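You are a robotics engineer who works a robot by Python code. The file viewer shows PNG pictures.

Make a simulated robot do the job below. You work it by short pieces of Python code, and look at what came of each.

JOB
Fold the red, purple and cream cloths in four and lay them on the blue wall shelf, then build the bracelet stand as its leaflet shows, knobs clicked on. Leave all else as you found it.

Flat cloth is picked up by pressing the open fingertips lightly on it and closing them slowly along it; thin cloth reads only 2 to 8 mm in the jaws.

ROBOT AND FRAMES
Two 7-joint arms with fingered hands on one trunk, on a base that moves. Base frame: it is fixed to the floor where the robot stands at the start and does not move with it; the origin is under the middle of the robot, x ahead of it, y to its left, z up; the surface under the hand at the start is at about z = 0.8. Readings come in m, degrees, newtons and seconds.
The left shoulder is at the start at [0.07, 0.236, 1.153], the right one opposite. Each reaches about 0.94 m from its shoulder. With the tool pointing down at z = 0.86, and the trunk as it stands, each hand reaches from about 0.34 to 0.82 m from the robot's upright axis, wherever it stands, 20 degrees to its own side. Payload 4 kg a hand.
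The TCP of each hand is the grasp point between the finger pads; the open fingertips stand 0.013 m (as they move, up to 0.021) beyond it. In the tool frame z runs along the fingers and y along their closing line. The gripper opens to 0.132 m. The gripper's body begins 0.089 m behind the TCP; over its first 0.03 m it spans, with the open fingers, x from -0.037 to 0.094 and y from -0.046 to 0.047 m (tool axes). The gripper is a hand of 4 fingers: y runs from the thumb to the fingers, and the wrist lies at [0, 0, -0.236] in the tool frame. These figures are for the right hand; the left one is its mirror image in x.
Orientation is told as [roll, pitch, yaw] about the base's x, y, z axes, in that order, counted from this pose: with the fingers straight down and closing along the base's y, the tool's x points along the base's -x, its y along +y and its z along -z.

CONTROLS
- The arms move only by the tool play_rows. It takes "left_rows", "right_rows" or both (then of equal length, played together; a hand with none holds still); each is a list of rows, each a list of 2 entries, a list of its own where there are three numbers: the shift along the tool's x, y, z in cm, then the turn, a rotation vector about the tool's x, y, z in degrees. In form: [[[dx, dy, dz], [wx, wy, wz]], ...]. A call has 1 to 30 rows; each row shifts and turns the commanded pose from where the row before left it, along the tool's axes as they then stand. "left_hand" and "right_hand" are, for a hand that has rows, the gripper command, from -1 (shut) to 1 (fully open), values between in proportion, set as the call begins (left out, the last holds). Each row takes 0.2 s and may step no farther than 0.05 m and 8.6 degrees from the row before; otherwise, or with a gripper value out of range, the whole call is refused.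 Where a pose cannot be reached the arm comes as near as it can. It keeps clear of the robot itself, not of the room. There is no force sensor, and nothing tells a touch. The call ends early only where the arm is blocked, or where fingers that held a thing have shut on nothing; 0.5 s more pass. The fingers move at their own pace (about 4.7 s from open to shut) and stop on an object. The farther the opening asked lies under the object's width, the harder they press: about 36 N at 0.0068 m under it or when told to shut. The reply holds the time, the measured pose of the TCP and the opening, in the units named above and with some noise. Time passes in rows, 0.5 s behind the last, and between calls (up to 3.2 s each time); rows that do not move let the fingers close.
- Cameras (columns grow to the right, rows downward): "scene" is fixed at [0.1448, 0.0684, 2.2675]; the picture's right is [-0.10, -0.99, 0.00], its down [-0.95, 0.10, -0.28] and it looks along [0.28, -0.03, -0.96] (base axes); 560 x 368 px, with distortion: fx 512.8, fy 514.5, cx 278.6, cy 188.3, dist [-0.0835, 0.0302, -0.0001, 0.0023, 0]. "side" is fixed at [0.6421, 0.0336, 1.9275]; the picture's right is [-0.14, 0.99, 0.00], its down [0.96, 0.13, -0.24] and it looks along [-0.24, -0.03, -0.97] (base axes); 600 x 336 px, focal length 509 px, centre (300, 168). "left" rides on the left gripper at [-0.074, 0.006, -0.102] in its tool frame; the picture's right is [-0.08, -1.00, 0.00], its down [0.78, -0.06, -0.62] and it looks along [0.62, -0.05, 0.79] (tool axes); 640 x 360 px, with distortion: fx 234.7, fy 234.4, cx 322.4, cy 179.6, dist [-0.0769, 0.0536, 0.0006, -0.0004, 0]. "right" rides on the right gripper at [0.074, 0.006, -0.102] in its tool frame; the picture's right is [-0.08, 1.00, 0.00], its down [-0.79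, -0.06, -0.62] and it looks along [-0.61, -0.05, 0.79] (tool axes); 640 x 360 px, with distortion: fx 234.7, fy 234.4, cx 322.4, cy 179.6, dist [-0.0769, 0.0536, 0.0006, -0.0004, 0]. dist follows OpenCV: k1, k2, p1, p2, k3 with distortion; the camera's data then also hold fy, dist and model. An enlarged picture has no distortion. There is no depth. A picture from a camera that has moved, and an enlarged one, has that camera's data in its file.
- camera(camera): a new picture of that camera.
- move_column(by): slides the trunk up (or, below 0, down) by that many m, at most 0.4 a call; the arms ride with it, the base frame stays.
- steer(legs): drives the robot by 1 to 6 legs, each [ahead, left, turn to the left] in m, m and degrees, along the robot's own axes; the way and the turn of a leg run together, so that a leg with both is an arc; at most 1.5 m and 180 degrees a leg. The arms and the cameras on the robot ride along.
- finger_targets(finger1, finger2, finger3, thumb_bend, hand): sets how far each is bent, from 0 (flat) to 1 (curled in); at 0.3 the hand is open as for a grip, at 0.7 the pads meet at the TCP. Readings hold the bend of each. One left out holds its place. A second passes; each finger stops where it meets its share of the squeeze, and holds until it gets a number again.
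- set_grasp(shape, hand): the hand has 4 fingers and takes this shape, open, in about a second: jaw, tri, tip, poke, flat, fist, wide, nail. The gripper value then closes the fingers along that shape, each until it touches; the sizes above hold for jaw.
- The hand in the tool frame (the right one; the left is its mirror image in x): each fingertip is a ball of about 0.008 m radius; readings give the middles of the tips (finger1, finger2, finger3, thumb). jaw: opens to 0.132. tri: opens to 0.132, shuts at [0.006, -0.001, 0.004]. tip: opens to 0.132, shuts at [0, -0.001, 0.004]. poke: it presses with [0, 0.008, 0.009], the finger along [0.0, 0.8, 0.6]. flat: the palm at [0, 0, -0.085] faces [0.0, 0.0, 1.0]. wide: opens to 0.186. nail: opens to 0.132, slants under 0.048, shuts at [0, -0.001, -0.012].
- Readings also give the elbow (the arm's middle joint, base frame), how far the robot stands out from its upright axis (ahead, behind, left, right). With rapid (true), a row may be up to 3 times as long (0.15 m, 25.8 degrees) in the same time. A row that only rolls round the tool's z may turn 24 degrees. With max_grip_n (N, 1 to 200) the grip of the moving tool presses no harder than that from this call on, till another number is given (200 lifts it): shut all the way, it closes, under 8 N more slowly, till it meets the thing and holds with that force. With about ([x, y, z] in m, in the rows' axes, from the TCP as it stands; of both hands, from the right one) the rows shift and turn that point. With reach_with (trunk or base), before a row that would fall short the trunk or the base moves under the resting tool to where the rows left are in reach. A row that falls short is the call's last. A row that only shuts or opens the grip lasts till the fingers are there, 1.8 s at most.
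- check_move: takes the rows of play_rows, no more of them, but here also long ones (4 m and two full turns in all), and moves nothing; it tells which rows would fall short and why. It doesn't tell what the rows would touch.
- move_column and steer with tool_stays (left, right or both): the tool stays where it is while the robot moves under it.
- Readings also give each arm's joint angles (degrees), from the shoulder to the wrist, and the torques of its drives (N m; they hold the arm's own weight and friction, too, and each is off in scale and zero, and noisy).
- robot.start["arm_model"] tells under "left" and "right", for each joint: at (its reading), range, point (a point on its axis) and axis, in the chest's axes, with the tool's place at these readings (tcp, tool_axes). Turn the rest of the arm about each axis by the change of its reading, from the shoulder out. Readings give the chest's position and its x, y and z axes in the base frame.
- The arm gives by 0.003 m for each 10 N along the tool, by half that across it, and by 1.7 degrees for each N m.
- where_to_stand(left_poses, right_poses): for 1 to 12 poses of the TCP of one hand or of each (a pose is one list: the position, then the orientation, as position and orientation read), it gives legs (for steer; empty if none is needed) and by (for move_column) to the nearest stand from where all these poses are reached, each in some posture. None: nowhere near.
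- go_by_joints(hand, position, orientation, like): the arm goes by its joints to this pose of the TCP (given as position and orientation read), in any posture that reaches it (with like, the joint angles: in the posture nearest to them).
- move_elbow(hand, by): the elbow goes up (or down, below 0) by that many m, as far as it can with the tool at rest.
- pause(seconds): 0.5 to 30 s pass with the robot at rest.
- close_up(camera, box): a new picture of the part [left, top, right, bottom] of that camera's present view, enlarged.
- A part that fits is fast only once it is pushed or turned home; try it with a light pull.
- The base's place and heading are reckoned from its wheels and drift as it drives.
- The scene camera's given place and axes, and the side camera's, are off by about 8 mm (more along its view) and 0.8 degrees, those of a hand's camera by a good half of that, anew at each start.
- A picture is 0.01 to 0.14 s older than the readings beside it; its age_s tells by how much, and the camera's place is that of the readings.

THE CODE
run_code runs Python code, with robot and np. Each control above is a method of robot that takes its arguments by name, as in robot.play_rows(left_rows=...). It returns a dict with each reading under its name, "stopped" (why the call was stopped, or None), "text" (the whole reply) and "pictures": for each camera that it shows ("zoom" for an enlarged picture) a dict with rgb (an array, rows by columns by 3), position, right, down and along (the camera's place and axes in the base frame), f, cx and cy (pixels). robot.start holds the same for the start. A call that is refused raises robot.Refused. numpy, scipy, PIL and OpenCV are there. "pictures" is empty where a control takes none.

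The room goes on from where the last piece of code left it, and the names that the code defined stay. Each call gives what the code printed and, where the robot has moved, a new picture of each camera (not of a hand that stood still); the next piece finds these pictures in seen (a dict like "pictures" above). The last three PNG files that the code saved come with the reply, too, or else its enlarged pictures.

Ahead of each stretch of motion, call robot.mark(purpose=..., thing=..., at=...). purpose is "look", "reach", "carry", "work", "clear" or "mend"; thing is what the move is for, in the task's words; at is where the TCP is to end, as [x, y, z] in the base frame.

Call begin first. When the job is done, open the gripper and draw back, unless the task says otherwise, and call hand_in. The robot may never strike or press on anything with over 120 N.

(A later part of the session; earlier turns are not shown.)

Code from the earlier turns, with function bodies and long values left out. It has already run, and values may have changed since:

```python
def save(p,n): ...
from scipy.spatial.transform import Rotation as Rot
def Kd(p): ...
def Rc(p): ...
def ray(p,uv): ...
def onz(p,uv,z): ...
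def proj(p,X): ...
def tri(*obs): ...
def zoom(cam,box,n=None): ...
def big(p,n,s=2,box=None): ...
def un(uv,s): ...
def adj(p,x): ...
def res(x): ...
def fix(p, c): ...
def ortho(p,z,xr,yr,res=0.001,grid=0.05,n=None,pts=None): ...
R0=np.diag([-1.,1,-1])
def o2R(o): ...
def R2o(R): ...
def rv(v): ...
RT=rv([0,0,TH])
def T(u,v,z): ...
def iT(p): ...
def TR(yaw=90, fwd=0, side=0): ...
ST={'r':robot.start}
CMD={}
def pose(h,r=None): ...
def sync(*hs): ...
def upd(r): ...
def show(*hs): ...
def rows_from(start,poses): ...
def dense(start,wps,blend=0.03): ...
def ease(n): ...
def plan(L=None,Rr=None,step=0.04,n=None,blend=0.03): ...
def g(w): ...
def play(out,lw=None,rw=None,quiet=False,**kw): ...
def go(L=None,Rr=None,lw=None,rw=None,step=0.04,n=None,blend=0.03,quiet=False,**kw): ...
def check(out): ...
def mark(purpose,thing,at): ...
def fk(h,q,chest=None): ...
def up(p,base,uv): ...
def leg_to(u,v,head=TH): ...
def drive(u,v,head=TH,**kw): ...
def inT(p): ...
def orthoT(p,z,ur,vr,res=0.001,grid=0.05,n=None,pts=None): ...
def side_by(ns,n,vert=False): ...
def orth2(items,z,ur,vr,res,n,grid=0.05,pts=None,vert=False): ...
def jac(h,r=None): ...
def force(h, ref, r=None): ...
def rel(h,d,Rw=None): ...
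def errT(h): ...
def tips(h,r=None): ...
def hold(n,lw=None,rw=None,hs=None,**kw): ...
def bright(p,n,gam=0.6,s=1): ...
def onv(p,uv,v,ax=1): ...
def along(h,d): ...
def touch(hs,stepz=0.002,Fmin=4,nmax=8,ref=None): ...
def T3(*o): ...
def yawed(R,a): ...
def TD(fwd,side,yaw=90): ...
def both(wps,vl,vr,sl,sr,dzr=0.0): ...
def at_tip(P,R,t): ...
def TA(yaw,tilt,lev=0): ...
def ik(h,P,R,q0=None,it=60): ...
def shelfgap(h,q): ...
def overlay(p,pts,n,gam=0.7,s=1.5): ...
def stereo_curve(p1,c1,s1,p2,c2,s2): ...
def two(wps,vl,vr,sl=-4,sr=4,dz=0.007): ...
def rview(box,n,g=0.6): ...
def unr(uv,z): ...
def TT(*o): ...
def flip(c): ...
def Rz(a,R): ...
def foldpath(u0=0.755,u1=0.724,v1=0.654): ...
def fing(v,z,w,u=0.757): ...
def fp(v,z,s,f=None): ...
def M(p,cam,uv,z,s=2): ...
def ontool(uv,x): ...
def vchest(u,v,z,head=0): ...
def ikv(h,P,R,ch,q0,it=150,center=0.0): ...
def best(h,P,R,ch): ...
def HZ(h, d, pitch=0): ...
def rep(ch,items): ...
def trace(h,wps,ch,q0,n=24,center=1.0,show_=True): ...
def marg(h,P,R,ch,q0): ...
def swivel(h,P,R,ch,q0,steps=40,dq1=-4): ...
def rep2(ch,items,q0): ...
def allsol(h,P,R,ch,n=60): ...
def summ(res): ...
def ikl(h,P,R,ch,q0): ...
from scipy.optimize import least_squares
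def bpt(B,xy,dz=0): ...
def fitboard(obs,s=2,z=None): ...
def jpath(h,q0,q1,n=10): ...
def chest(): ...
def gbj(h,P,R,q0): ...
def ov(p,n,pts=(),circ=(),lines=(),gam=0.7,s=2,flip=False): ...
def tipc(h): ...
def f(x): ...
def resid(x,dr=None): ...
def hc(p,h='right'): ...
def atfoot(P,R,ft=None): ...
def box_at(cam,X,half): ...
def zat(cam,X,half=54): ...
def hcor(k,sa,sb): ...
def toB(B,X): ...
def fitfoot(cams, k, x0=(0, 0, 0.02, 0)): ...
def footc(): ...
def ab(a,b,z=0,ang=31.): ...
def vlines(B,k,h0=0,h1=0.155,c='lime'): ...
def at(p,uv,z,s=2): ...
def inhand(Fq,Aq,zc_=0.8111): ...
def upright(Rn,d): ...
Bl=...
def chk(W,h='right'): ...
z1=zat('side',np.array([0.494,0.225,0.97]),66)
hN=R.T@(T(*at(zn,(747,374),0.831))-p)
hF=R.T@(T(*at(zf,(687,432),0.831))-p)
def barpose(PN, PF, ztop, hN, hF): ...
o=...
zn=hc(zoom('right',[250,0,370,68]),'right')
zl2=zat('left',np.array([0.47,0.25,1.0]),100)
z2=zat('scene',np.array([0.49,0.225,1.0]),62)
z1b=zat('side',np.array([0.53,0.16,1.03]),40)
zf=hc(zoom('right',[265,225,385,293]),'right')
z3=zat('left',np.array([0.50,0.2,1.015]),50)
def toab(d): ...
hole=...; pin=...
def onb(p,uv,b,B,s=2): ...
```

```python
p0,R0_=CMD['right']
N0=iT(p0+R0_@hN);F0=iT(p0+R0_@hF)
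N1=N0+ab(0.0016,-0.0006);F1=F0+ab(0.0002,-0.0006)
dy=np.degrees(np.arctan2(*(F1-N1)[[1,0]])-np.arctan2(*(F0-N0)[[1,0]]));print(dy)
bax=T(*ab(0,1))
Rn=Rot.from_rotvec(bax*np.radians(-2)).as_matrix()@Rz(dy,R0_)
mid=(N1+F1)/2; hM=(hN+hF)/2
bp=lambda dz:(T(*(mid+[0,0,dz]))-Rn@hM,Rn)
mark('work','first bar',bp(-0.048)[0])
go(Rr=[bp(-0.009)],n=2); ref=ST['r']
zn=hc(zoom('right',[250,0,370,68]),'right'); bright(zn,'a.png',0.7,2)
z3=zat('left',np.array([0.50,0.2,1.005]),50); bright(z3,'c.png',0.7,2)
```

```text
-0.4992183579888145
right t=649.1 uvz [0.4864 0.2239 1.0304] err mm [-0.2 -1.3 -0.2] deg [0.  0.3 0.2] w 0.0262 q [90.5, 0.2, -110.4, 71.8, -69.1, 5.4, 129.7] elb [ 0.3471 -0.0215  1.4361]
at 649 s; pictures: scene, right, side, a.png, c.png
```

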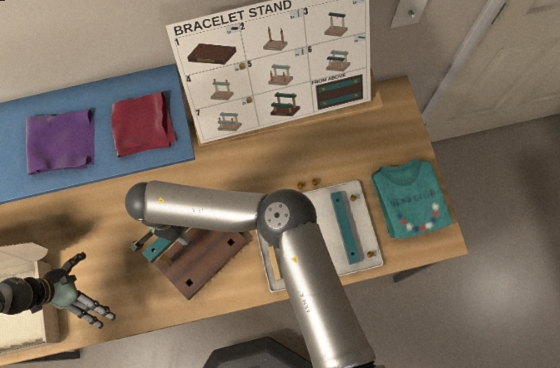

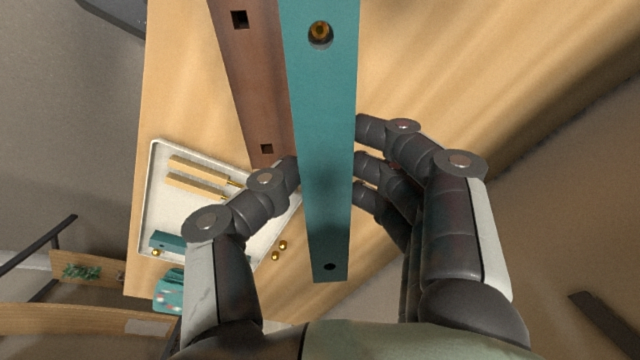

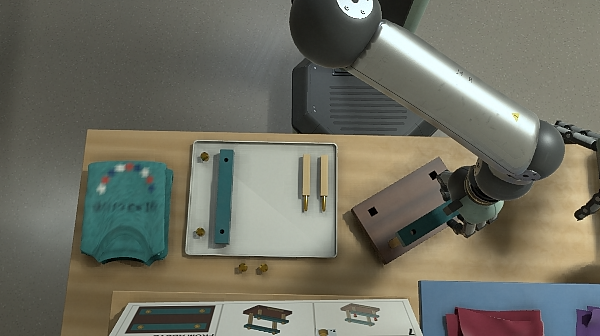

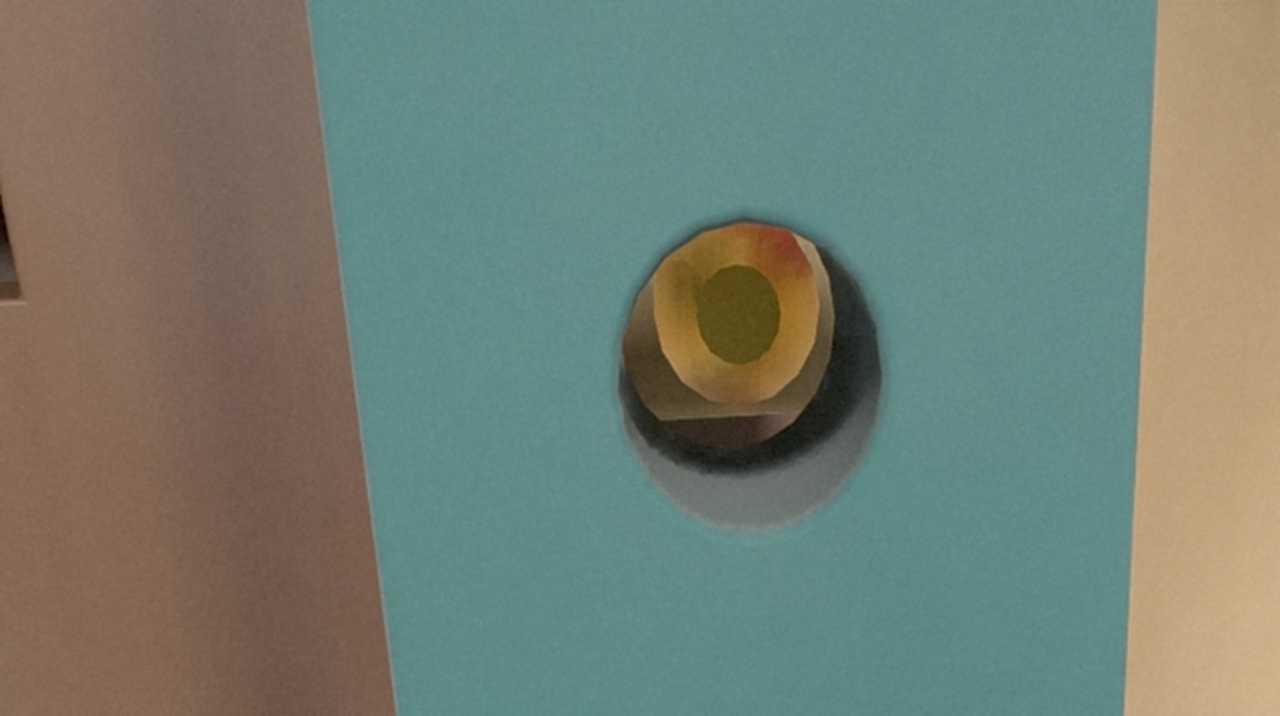

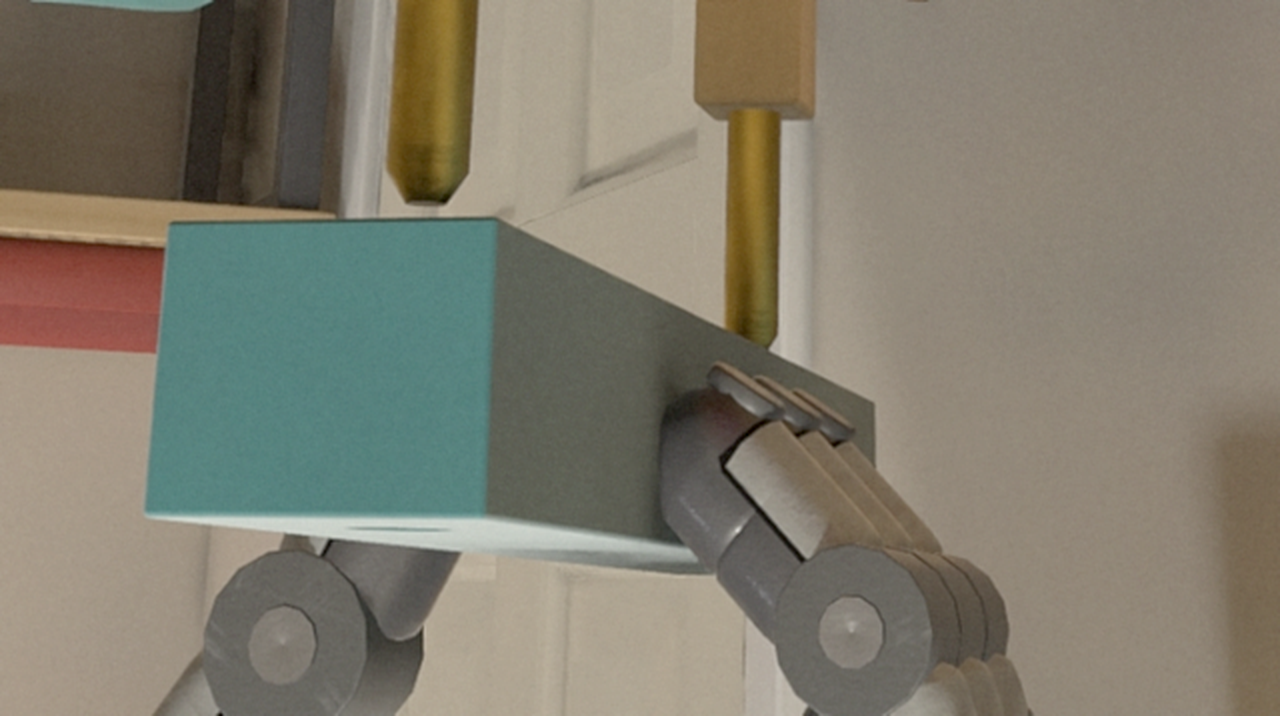

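```python
mid=mid+ab(0.0003,0)
go(Rr=[bp(-0.020)],n=2); Fz=force('right',ref); print(Fz.round(1))
if Fz[2]<4:
    go(Rr=[bp(-0.049)],n=5); print(force('right',ref).round(1))
z3=zat('left',np.array([0.50,0.2,0.975]),50); bright(z3,'c.png',0.7,2)
zn=hc(zoom('right',[250,0,370,68]),'right'); bright(zn,'a.png',0.7,2)
```

```text
right t=650.0 uvz [0.4864 0.2246 1.0192] err mm [-0.4 -0.7 -0.4] deg [-0.1  0.3  0.2] w 0.0262 q [89.3, -0.2, -111.0, 70.7, -68.4, 4.9, 129.1] elb [ 0.3465 -0.0184  1.4279]
[-0.9  0.2  1.2]
right t=651.3 uvz [0.4868 0.2248 0.9918] err mm [-0.  -0.5  1.2] deg [0.  0.3 0.2] w 0.0265 q [86.4, -1.2, -112.3, 67.7, -66.4, 3.7, 127.5] elb [ 0.3448 -0.0133  1.4099]
[-0.4 -0.2  3.1]
at 651 s; pictures: scene, right, side, c.png, a.png
```

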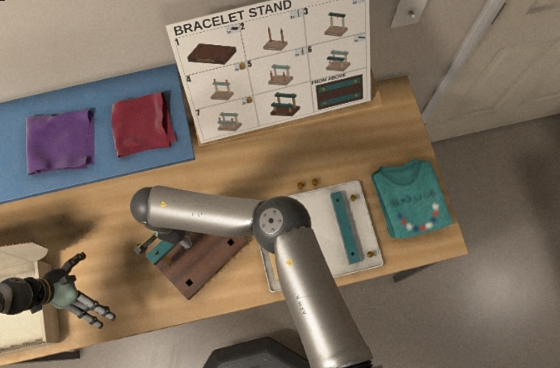

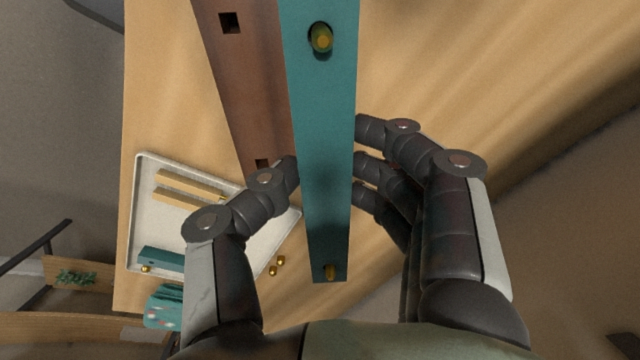

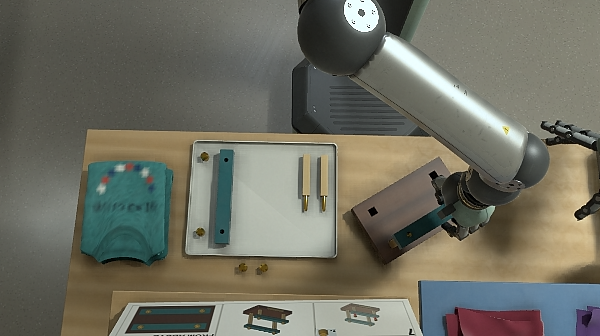

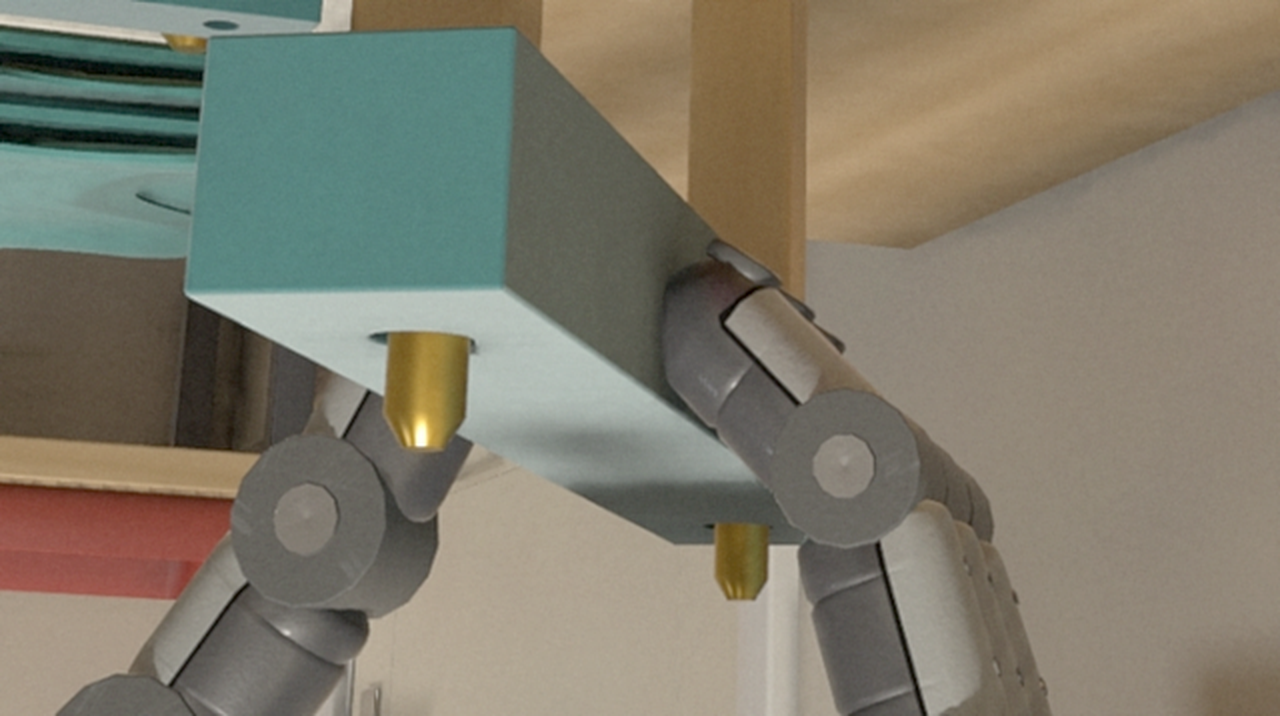

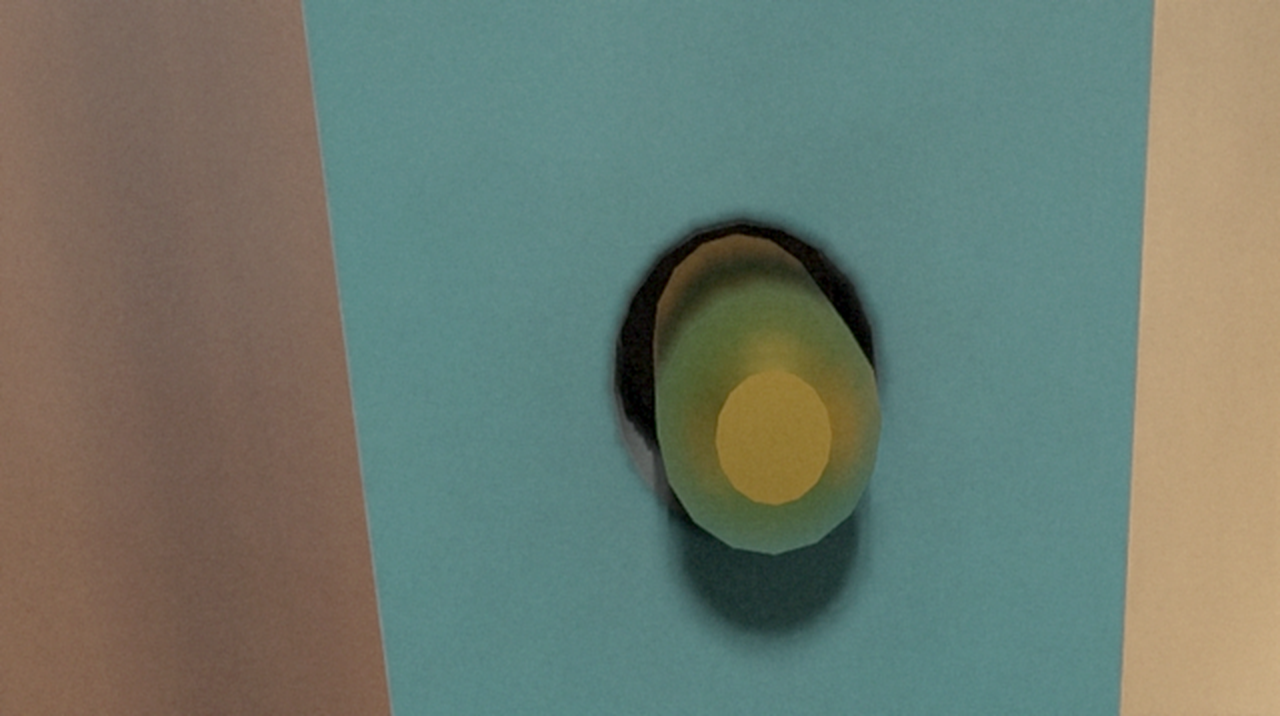

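```python
p,R=pose('right')
pinFL=at(zn,(773,437),1.007); print('pinFL',pinFL, 'holes',iT(p+R@hN),iT(p+R@hF))
pinFR=pinFL+iT(R@(hF-hN)); print(pinFR)
mark('clear','first bar',CMD['right'][0]+[0,0,0.04])
r=upd(robot.set_grasp(shape='tip',hand='right')); show('right')
p,R=pose('right'); print((np.array(r['right_fingertips'])-p)@R)
zs=zat('side',np.array([0.45,-0.22,0.825]),110); bright(zs,'a.png',0.8,2)
```

```text
pinFL [0.4521 0.2828 1.007 ] holes [0.4517 0.2835 0.9952] [0.5345 0.1458 0.9953]
[0.535  0.1452 1.0071]
right t=652.2 uvz [0.4864 0.2247 0.9904] err mm [-0.4 -0.6 -0.2] deg [-0.1  0.3  0.3] w 0.1312 q [86.3, -1.2, -112.3, 67.8, -66.4, 3.6, 127.5] elb [ 0.3448 -0.0133  1.4099]
[[ 0.1359 -0.4814  0.9814]
 [ 0.1319 -0.5136  0.9682]
 [ 0.1686 -0.5133  0.9848]
 [ 0.0248 -0.6045  0.967 ]]
at 653 s; pictures: scene, right, side, a.png
```

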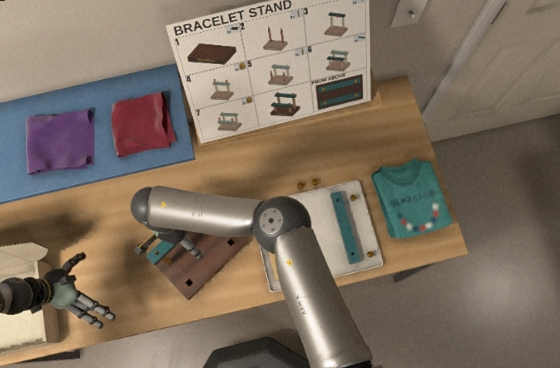

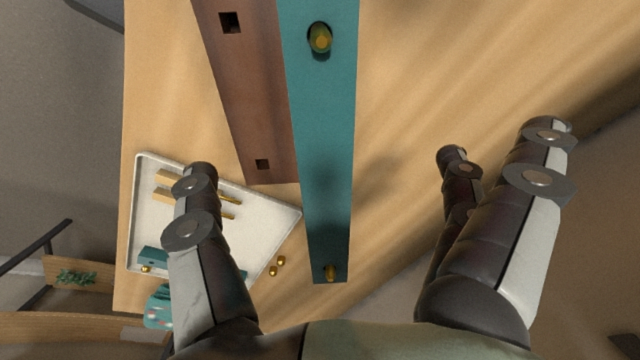

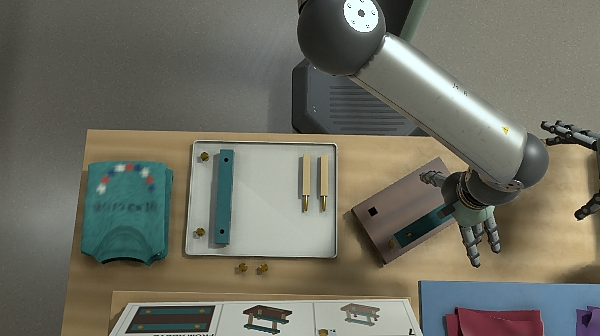

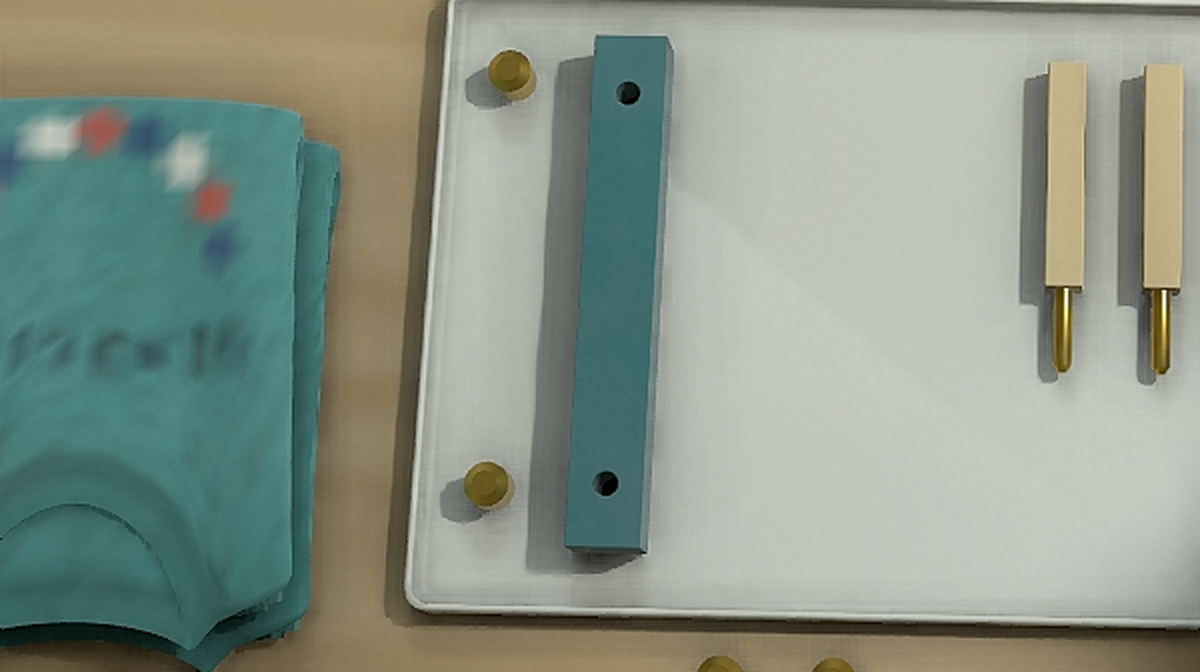

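```python
print(np.array(r['right_fingertips']))
for uv in [(486,484),(510,71),(628,93),(605,483)]: print(at(zs,uv,0.8275).round(4))
def KR(yaw,lev=3.5,tilt=0): return RT@rv([0,0,yaw])@rv([0,-tilt,0])@rv([lev,0,0])@R0
Rq=KR(-88); print(iT(Rq@[0,0.018,0.0046]),iT(Rq@[0,-0.0195,0.003]))
K1=np.array([0.5115,-0.2720])
W=[(CMD['right'][0]+[0,0,0.045],CMD['right'][1]),(T(0.485,0.05,1.03),KR(-68)),(T(K1[0],K1[1]+0.01,0.90),Rq),(T(K1[0],K1[1],0.853),Rq)]
o=plan(Rr=W,step=0.04,blend=0.04); print(len(o['right'])); c=check(o)
for p_,R_ in o['right']: print(iT(p_).round(3),iT(p_+R_@[0,0.105,0.0]).round(3))
```

```text
[[ 0.0224  0.0943 -0.0048]
 [ 0.0001  0.0702  0.0074]
 [-0.023   0.0987 -0.0092]
 [-0.0002 -0.0702  0.0059]]
[ 0.5134 -0.2608  0.8275]
[ 0.3433 -0.2625  0.8275]
[ 0.3517 -0.2134  0.8275]
[ 0.512  -0.2137  0.8275]
[ 0.0182  0.0006 -0.0035] [-0.0193 -0.0007 -0.0042]
17
every row is in reach
right fingertips at the last pose, as now bent (base frame): [[0.637, -0.17, 0.872], [0.614, -0.197, 0.852], [0.644, -0.215, 0.872], [0.466, -0.22, 0.845]]
[0.487 0.225 1.004] [0.575 0.282 1.008]
[0.487 0.217 1.031] [0.575 0.273 1.035]
[0.486 0.179 1.034] [0.577 0.231 1.038]
[0.486 0.14  1.033] [0.579 0.188 1.038]
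[0.486 0.101 1.032] [0.58  0.145 1.037]
[0.485 0.062 1.03 ] [0.582 0.102 1.036]
[0.487 0.024 1.019] [0.585 0.061 1.026]
[ 0.49  -0.012  1.004] [0.59  0.021 1.011]
[ 0.493 -0.048  0.989] [ 0.594 -0.019  0.996]
[ 0.496 -0.084  0.974] [ 0.598 -0.059  0.981]
[ 0.499 -0.12   0.959] [ 0.602 -0.099  0.966]
[ 0.502 -0.155  0.944] [ 0.606 -0.139  0.951]
[ 0.506 -0.191  0.929] [ 0.61  -0.179  0.936]
[ 0.509 -0.227  0.914] [ 0.613 -0.22   0.921]
[ 0.511 -0.26   0.894] [ 0.616 -0.256  0.9  ]
[ 0.511 -0.269  0.866] [ 0.616 -0.265  0.873]
[ 0.512 -0.272  0.853] [ 0.616 -0.268  0.859]
at 653 s; pictures: scene, side
```

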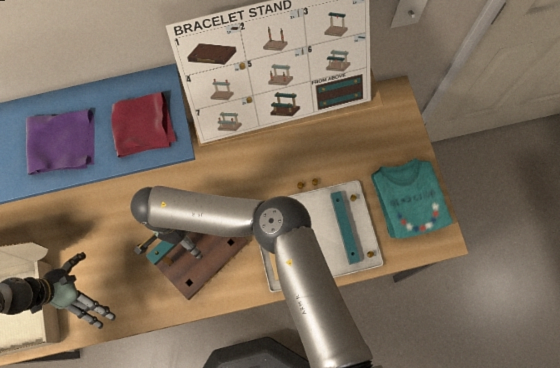

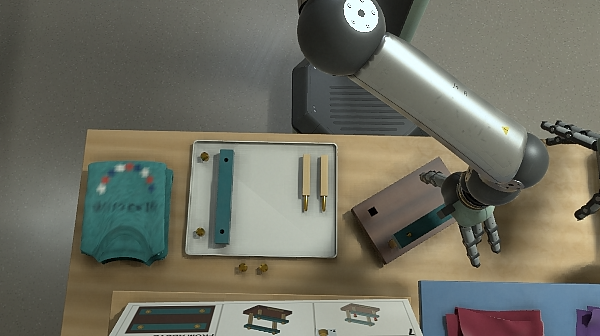

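```python
K1=np.array([0.513,-0.2706]);Rq=KR(-88,3)
W=[(CMD['right'][0]+[0,0,0.045],CMD['right'][1]),(T(0.485,0.05,1.032),KR(-68,3)),(T(K1[0],K1[1]+0.01,0.90),Rq),(T(K1[0],K1[1],0.848),Rq)]
mark('reach','first knob',W[-1][0])
go(Rr=W,rw=0.032,step=0.04,blend=0.04)
zr=zat('right',np.array([K1[0],K1[1],0.822]),70); bright(zr,'a.png',0.7,2)
print(tips('right'))
```

```text
right t=656.9 uvz [ 0.5121 -0.2716  0.8482] err mm [-0.9 -1.   0.2] deg [ 0.1 -0.1  0.1] w 0.0327 q [70.8, 39.5, -119.4, 48.3, -44.6, 13.1, 106.8] elb [ 0.2636 -0.2489  1.337 ]
[[ 0.6132 -0.244   0.8657]
 [ 0.5361 -0.2706  0.8447]
 [ 0.6152 -0.2904  0.8661]
 [ 0.4875 -0.2716  0.8435]]
at 657 s; pictures: scene, right, side, a.png
```

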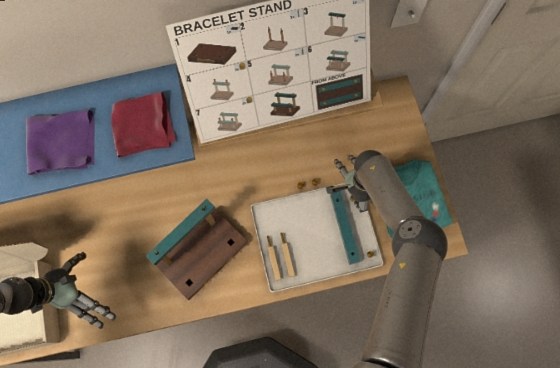

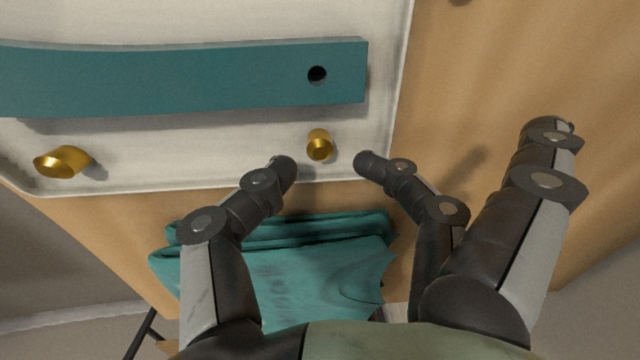

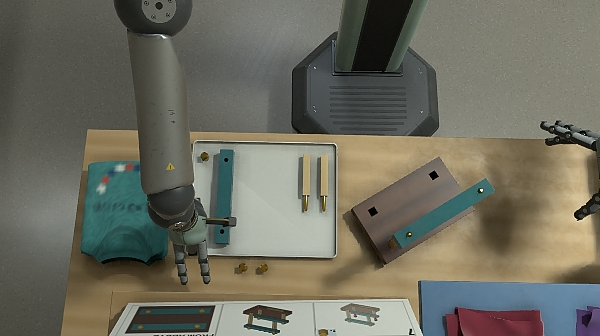

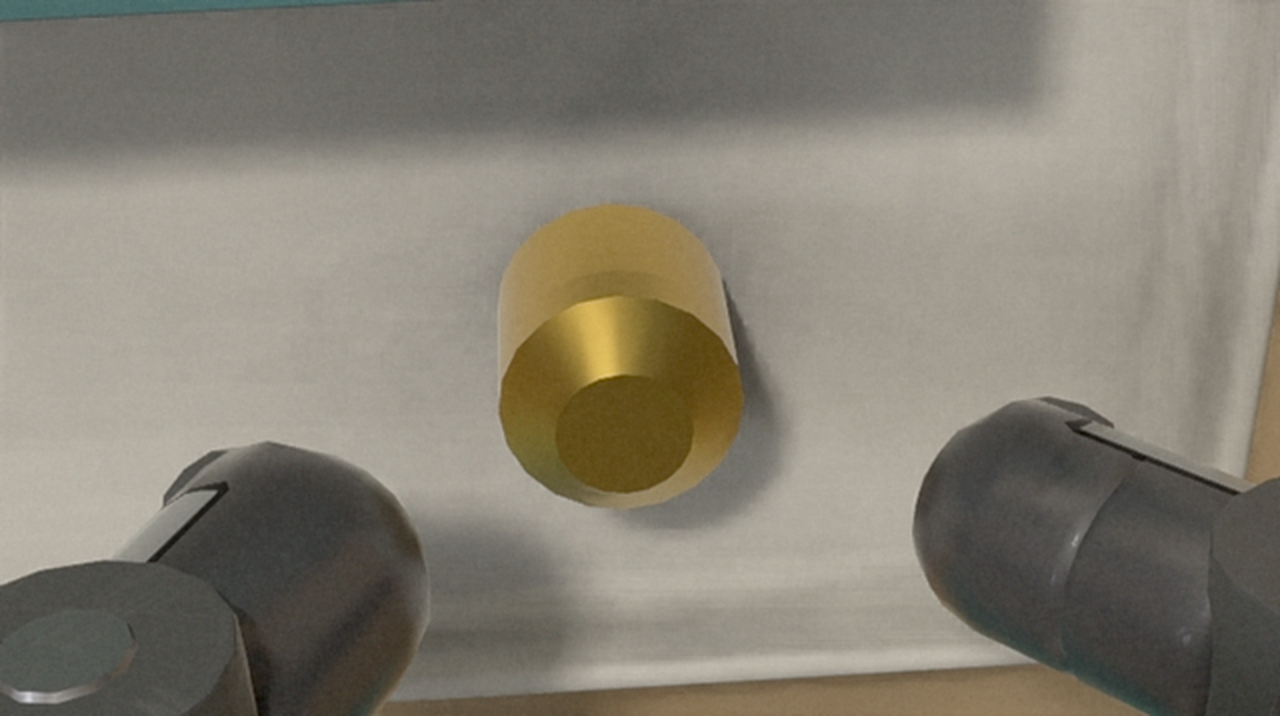

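```python
zb=hc(zoom('right',[270,25,390,125]),'right'); bright(zb,'a.png',0.7,2); print(zb['rgb'].shape)
def fitknob(p,bot,rimL,rimR,top,z0):
    def f(x):
        u,v,r,h1,h2=x; c=iT(p['position']); d=np.array([c[0]-u,c[1]-v,0]);d/=np.linalg.norm(d); n=np.array([-d[1],d[0],0])
        C=np.array([u,v,z0]); pts=[C+d*r, C+[0,0,h1]+n*r, C+[0,0,h1]-n*r, C+[0,0,h2]]
        P=[proj(p,T(*q)) for q in pts]
        if P[1][0]>P[2][0]: P[1],P[2]=P[2],P[1]
        O=[un(q,2) for q in(bot,rimL,rimR,top)]
        return np.r_[P[0][1]-O[0][1],P[1][0]-O[1][0],P[2][0]-O[2][0],(P[1][1]+P[2][1])/2-(O[1][1]+O[2][1])/2,P[3]-O[3]]
    c=at(p,top,z0+0.024); r=least_squares(f,[c[0],c[1],0.0095,0.018,0.024],x_scale=0.001); print(z0,r.x.round(4),r.fun.round(1)); return r.x
for z0 in(0.803,0.806,0.809): fitknob(zr,(611,204),(499,405),(744,398),(624,434),z0)
```

```text
(358, 640, 3)
0.803 [ 0.5095 -0.2755  0.0094  0.0148  0.0195] [ 0.  -0.1 -0.1  0.   0.1 -0. ]
0.806 [ 0.5094 -0.2739  0.0092  0.0145  0.0191] [-0.  -0.1 -0.1  0.   0.1 -0. ]
0.809 [ 0.5094 -0.2723  0.009   0.0142  0.0188] [-0.  -0.1 -0.1  0.   0.1 -0. ]
at 657 s; pictures: a.png
```

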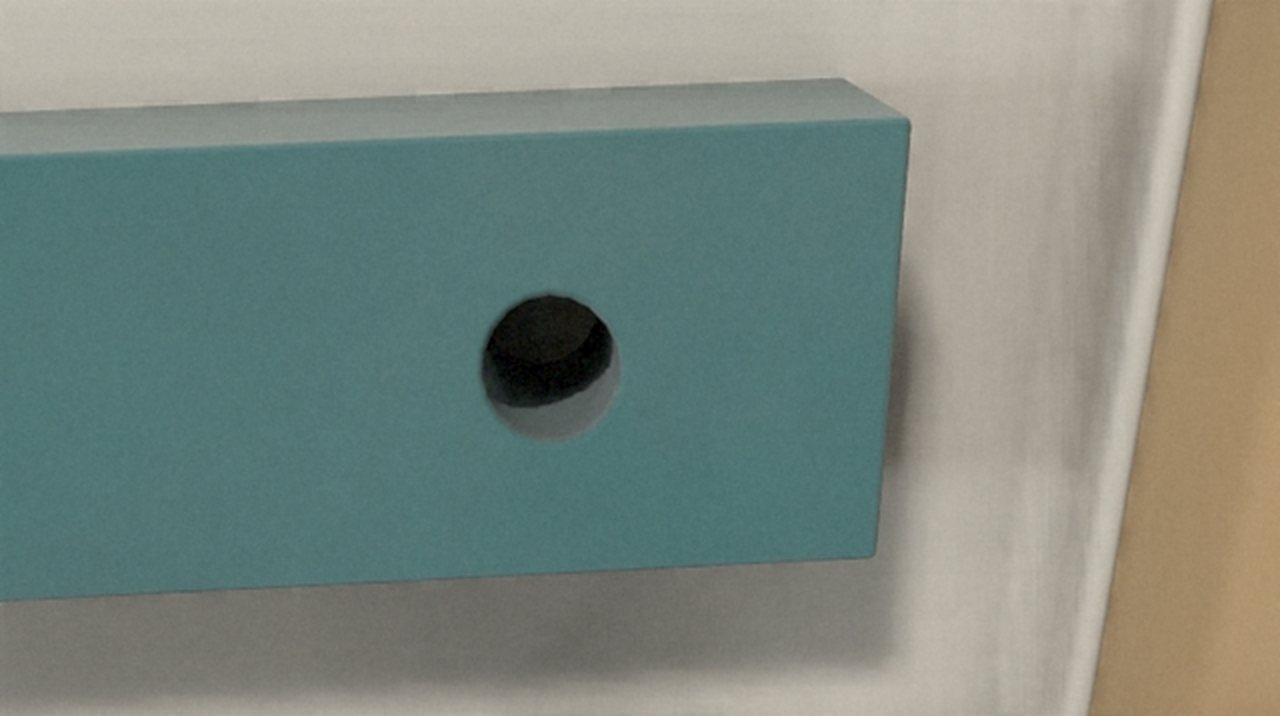

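```python
for z in (0.826,0.829,0.832):
    a=at(zb,(550,133),z);b=at(zb,(550,574),z);print(z,(a-b).round(4),at(zb,(551,367),z).round(4))
print(at(zs,(486,484),0.8228).round(4),at(zs,(605,483),0.8275).round(4),at(zs,(510,71),0.8228).round(4))
tc=tipc('right'); print(tc)
ov(zr,'a.png',circ=[(tips('right')[1],0.008,'red'),(tips('right')[3],0.010,'red')],s=2)
```

```text
0.826 [0.0017 0.0313 0.    ] [ 0.5101 -0.2248  0.826 ]
0.829 [0.0016 0.0306 0.    ] [ 0.51   -0.2241  0.829 ]
0.832 [0.0016 0.0299 0.    ] [ 0.51   -0.2234  0.832 ]
[ 0.5129 -0.2617  0.8228] [ 0.512  -0.2137  0.8275] [ 0.3421 -0.2634  0.8228]
[(array([ 0.6132, -0.244 ,  0.8657]), 0.008, 'red'), (array([ 0.5361, -0.2706,  0.8447]), 0.008, 'red'), (array([ 0.6152, -0.2904,  0.8661]), 0.008, 'red'), (array([ 0.4875, -0.2716,  0.8435]), 0.01, 'red')]
at 657 s; pictures: a.png
```

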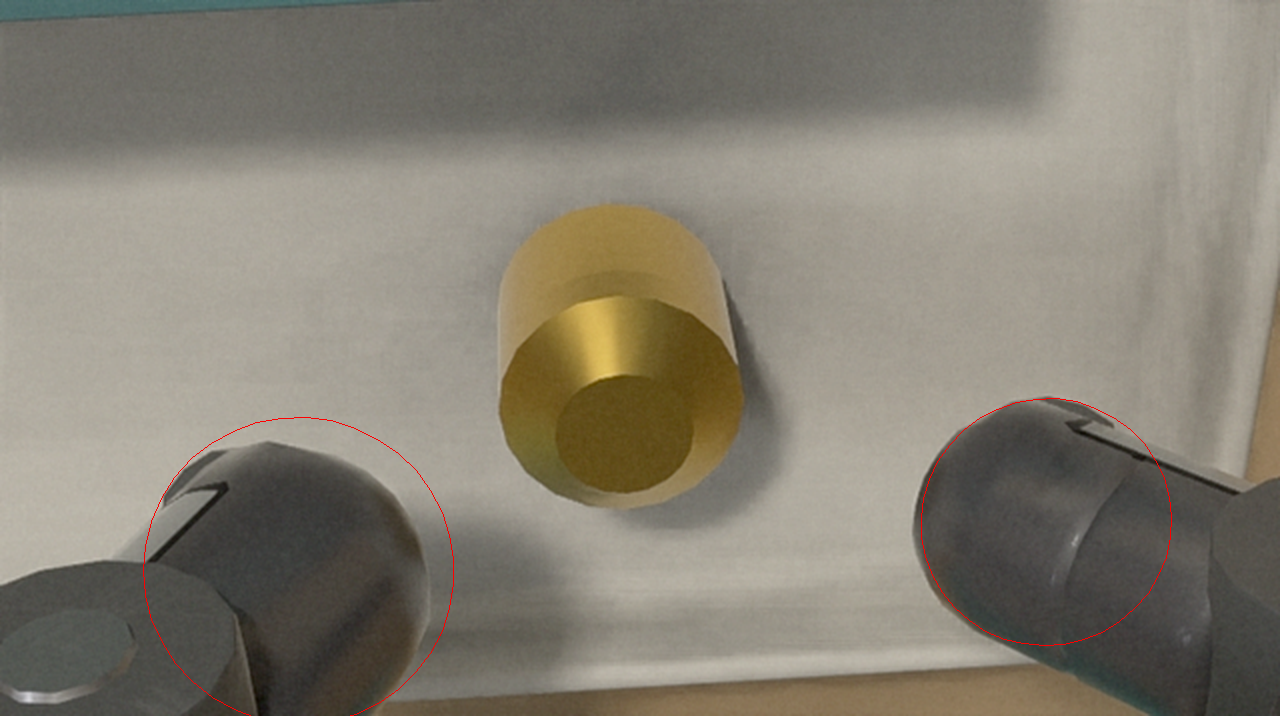

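```python
P1=T(0.5102,-0.2718,0.8235)
mark('reach','first knob',P1); ref=ST['r']
go(Rr=[(P1,Rq)],n=3); print(force('right',ref).round(1))
hold(3,rw=0,max_grip_n=40); print(force('right',ref).round(1))
zr=zat('right',np.array([0.5094,-0.2725,0.820]),70); bright(zr,'a.png',0.7,2)
print(tips('right'))
```

```text
right t=658.0 uvz [ 0.5096 -0.2721  0.8241] err mm [-0.6 -0.3  0.6] deg [ 0.2 -0.1  0.1] w 0.0327 q [67.2, 36.5, -119.3, 42.2, -42.5, 15.2, 105.9] elb [ 0.2653 -0.2342  1.3171]
[-0.2  0.7  1.8]
right t=660.1 uvz [ 0.5093 -0.2725  0.8237] err mm [-0.9 -0.7  0.2] deg [ 0.2 -0.1  0.1] w 0.0143 q [67.2, 36.7, -119.3, 42.4, -42.5, 15.0, 106.0] elb [ 0.2654 -0.235   1.3169]
[-0.2  0.5  1.1]
[[ 0.591  -0.2468  0.8272]
 [ 0.5218 -0.2722  0.8188]
 [ 0.5932 -0.2923  0.8271]
 [ 0.4926 -0.2731  0.8198]]
at 660 s; pictures: scene, right, side, a.png
```

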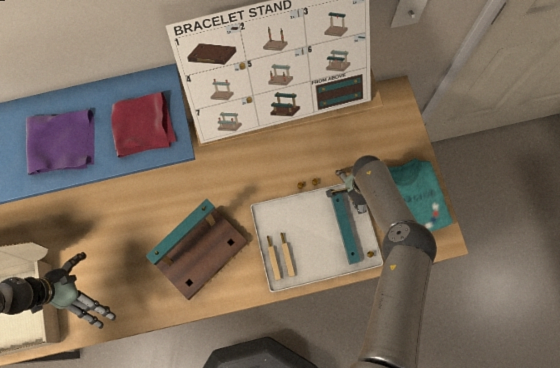

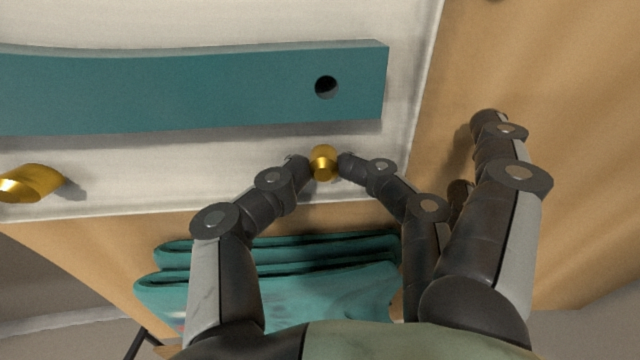

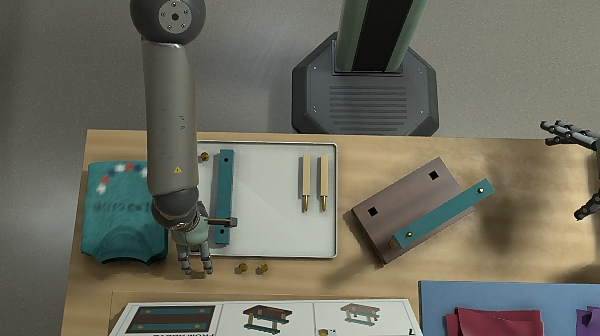

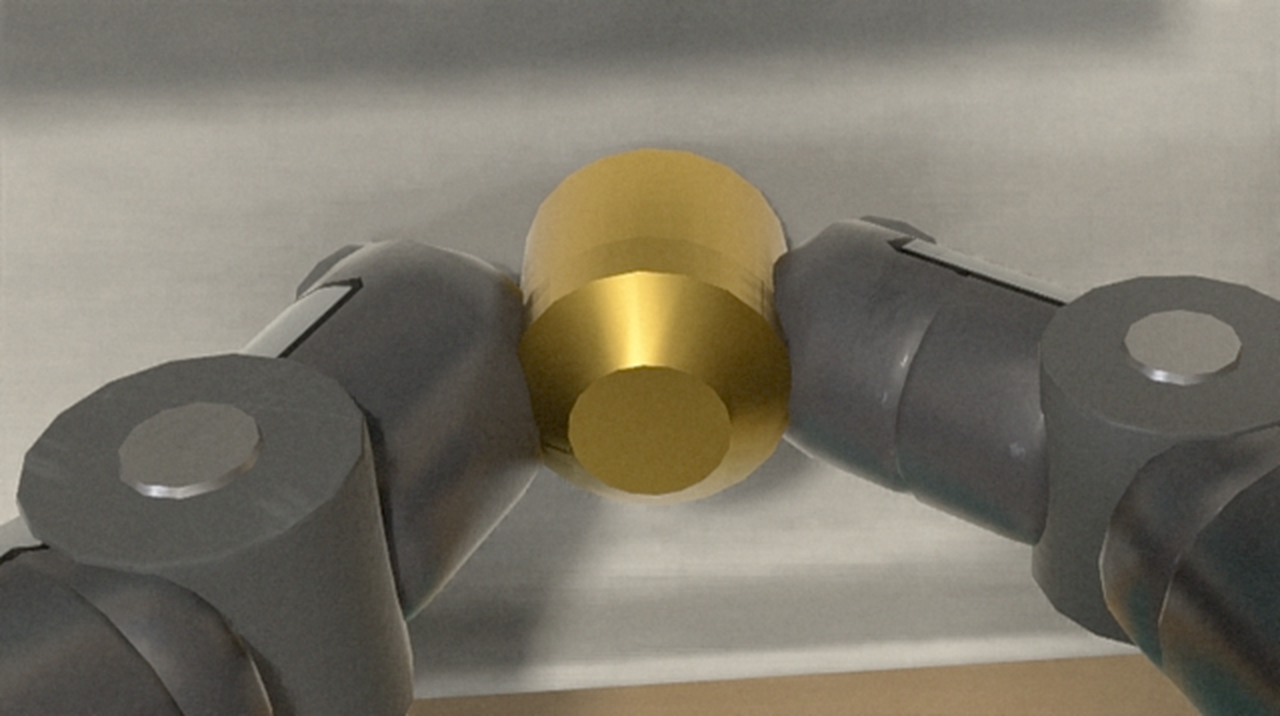

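```python
x=fitknob(zr,(655,149),(519,384),(791,384),(650,430),0.8085)
p,R=pose('right'); kb=R.T@(T(x[0],x[1],0.8085)-p); print(kb)
kb=np.array([kb[0],-0.0008,kb[2]])
Rp=KR(-28,0)
tgt=at_tip([pinFR[0],pinFR[1],1.007+0.009],Rp,kb); print(iT(tgt[0]))
mark('carry','first knob',tgt[0])
W=[(T(0.510,-0.268,0.875),Rq),(T(0.515,-0.02,1.035),KR(-45,1)),(tgt[0]+T(-0.002,-0.03,0.012),KR(-30,0)),tgt]
o=plan(Rr=W,step=0.04,blend=0.03); print(len(o['right'])); c=check(o)
for p_,R_ in o['right']: print(iT(p_).round(3),iT(p_+R_@[-0.035,0.09,-0.04]).round(3))
```

```text
0.8085 [ 0.5076 -0.2719  0.0086  0.0149  0.0197] [-0.  -1.6 -1.6  0.3  3.1 -0.3]
[ 0.0006 -0.0025  0.0151]
[0.5358 0.1456 1.0311]
15
every row is in reach
right fingertips at the last pose, as now bent (base frame): [[0.522, 0.295, 1.03], [0.518, 0.22, 1.026], [0.565, 0.278, 1.03], [0.508, 0.193, 1.028]]
[ 0.51  -0.271  0.837] [ 0.599 -0.303  0.882]
[ 0.51  -0.268  0.866] [ 0.599 -0.299  0.911]
[ 0.511 -0.241  0.893] [ 0.602 -0.265  0.937]
[ 0.511 -0.208  0.914] [ 0.605 -0.223  0.958]
[ 0.512 -0.176  0.935] [ 0.607 -0.181  0.978]
[ 0.513 -0.143  0.956] [ 0.608 -0.139  0.999]
[ 0.513 -0.11   0.977] [ 0.608 -0.097  1.02 ]
[ 0.514 -0.078  0.998] [ 0.607 -0.055  1.04 ]
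[ 0.514 -0.045  1.019] [ 0.605 -0.014  1.061]
[ 0.516 -0.01   1.035] [0.604 0.03  1.076]
[0.522 0.028 1.038] [0.606 0.075 1.079]
[0.527 0.066 1.04 ] [0.608 0.119 1.081]
[0.532 0.105 1.042] [0.609 0.164 1.082]
[0.535 0.133 1.036] [0.609 0.195 1.076]
[0.536 0.146 1.031] [0.609 0.209 1.071]
at 660 s; pictures: scene, side
```

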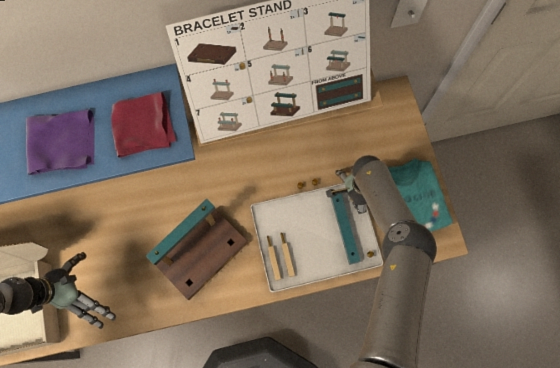

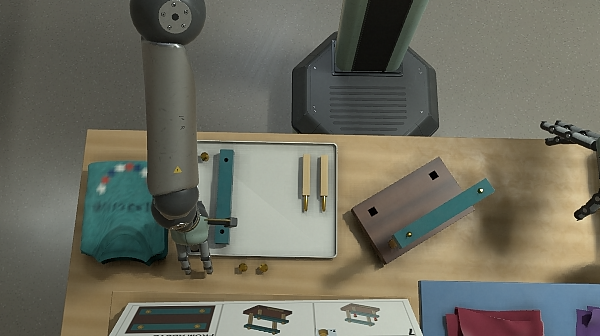

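```python
kb[1]=-0.002
tgt=at_tip([pinFR[0],pinFR[1],1.007+0.009],Rp,kb)
W=[(T(0.510,-0.268,0.875),Rq),(T(0.512,-0.02,1.035),KR(-42,1)),(tgt[0]+T(-0.002,-0.03,0.012),KR(-29,0)),tgt]
go(Rr=W,step=0.04,blend=0.03)
Xp=np.array([pinFR[0],pinFR[1],1.012])
zr=zat('right',Xp,60); bright(zr,'a.png',0.7,2)
zl=zat('left',Xp,32); bright(zl,'b.png',0.7,2)
```

```text
right t=664.1 uvz [0.5359 0.1463 1.0313] err mm [-0.5 -0.4  0.2] deg [ 0.2  0.  -0.2] w 0.0146 q [93.9, 4.7, -119.2, 66.7, -64.2, 14.6, 92.7] elb [ 0.3484 -0.0498  1.4547]
at 664 s; pictures: scene, right, side, a.png, b.png
```

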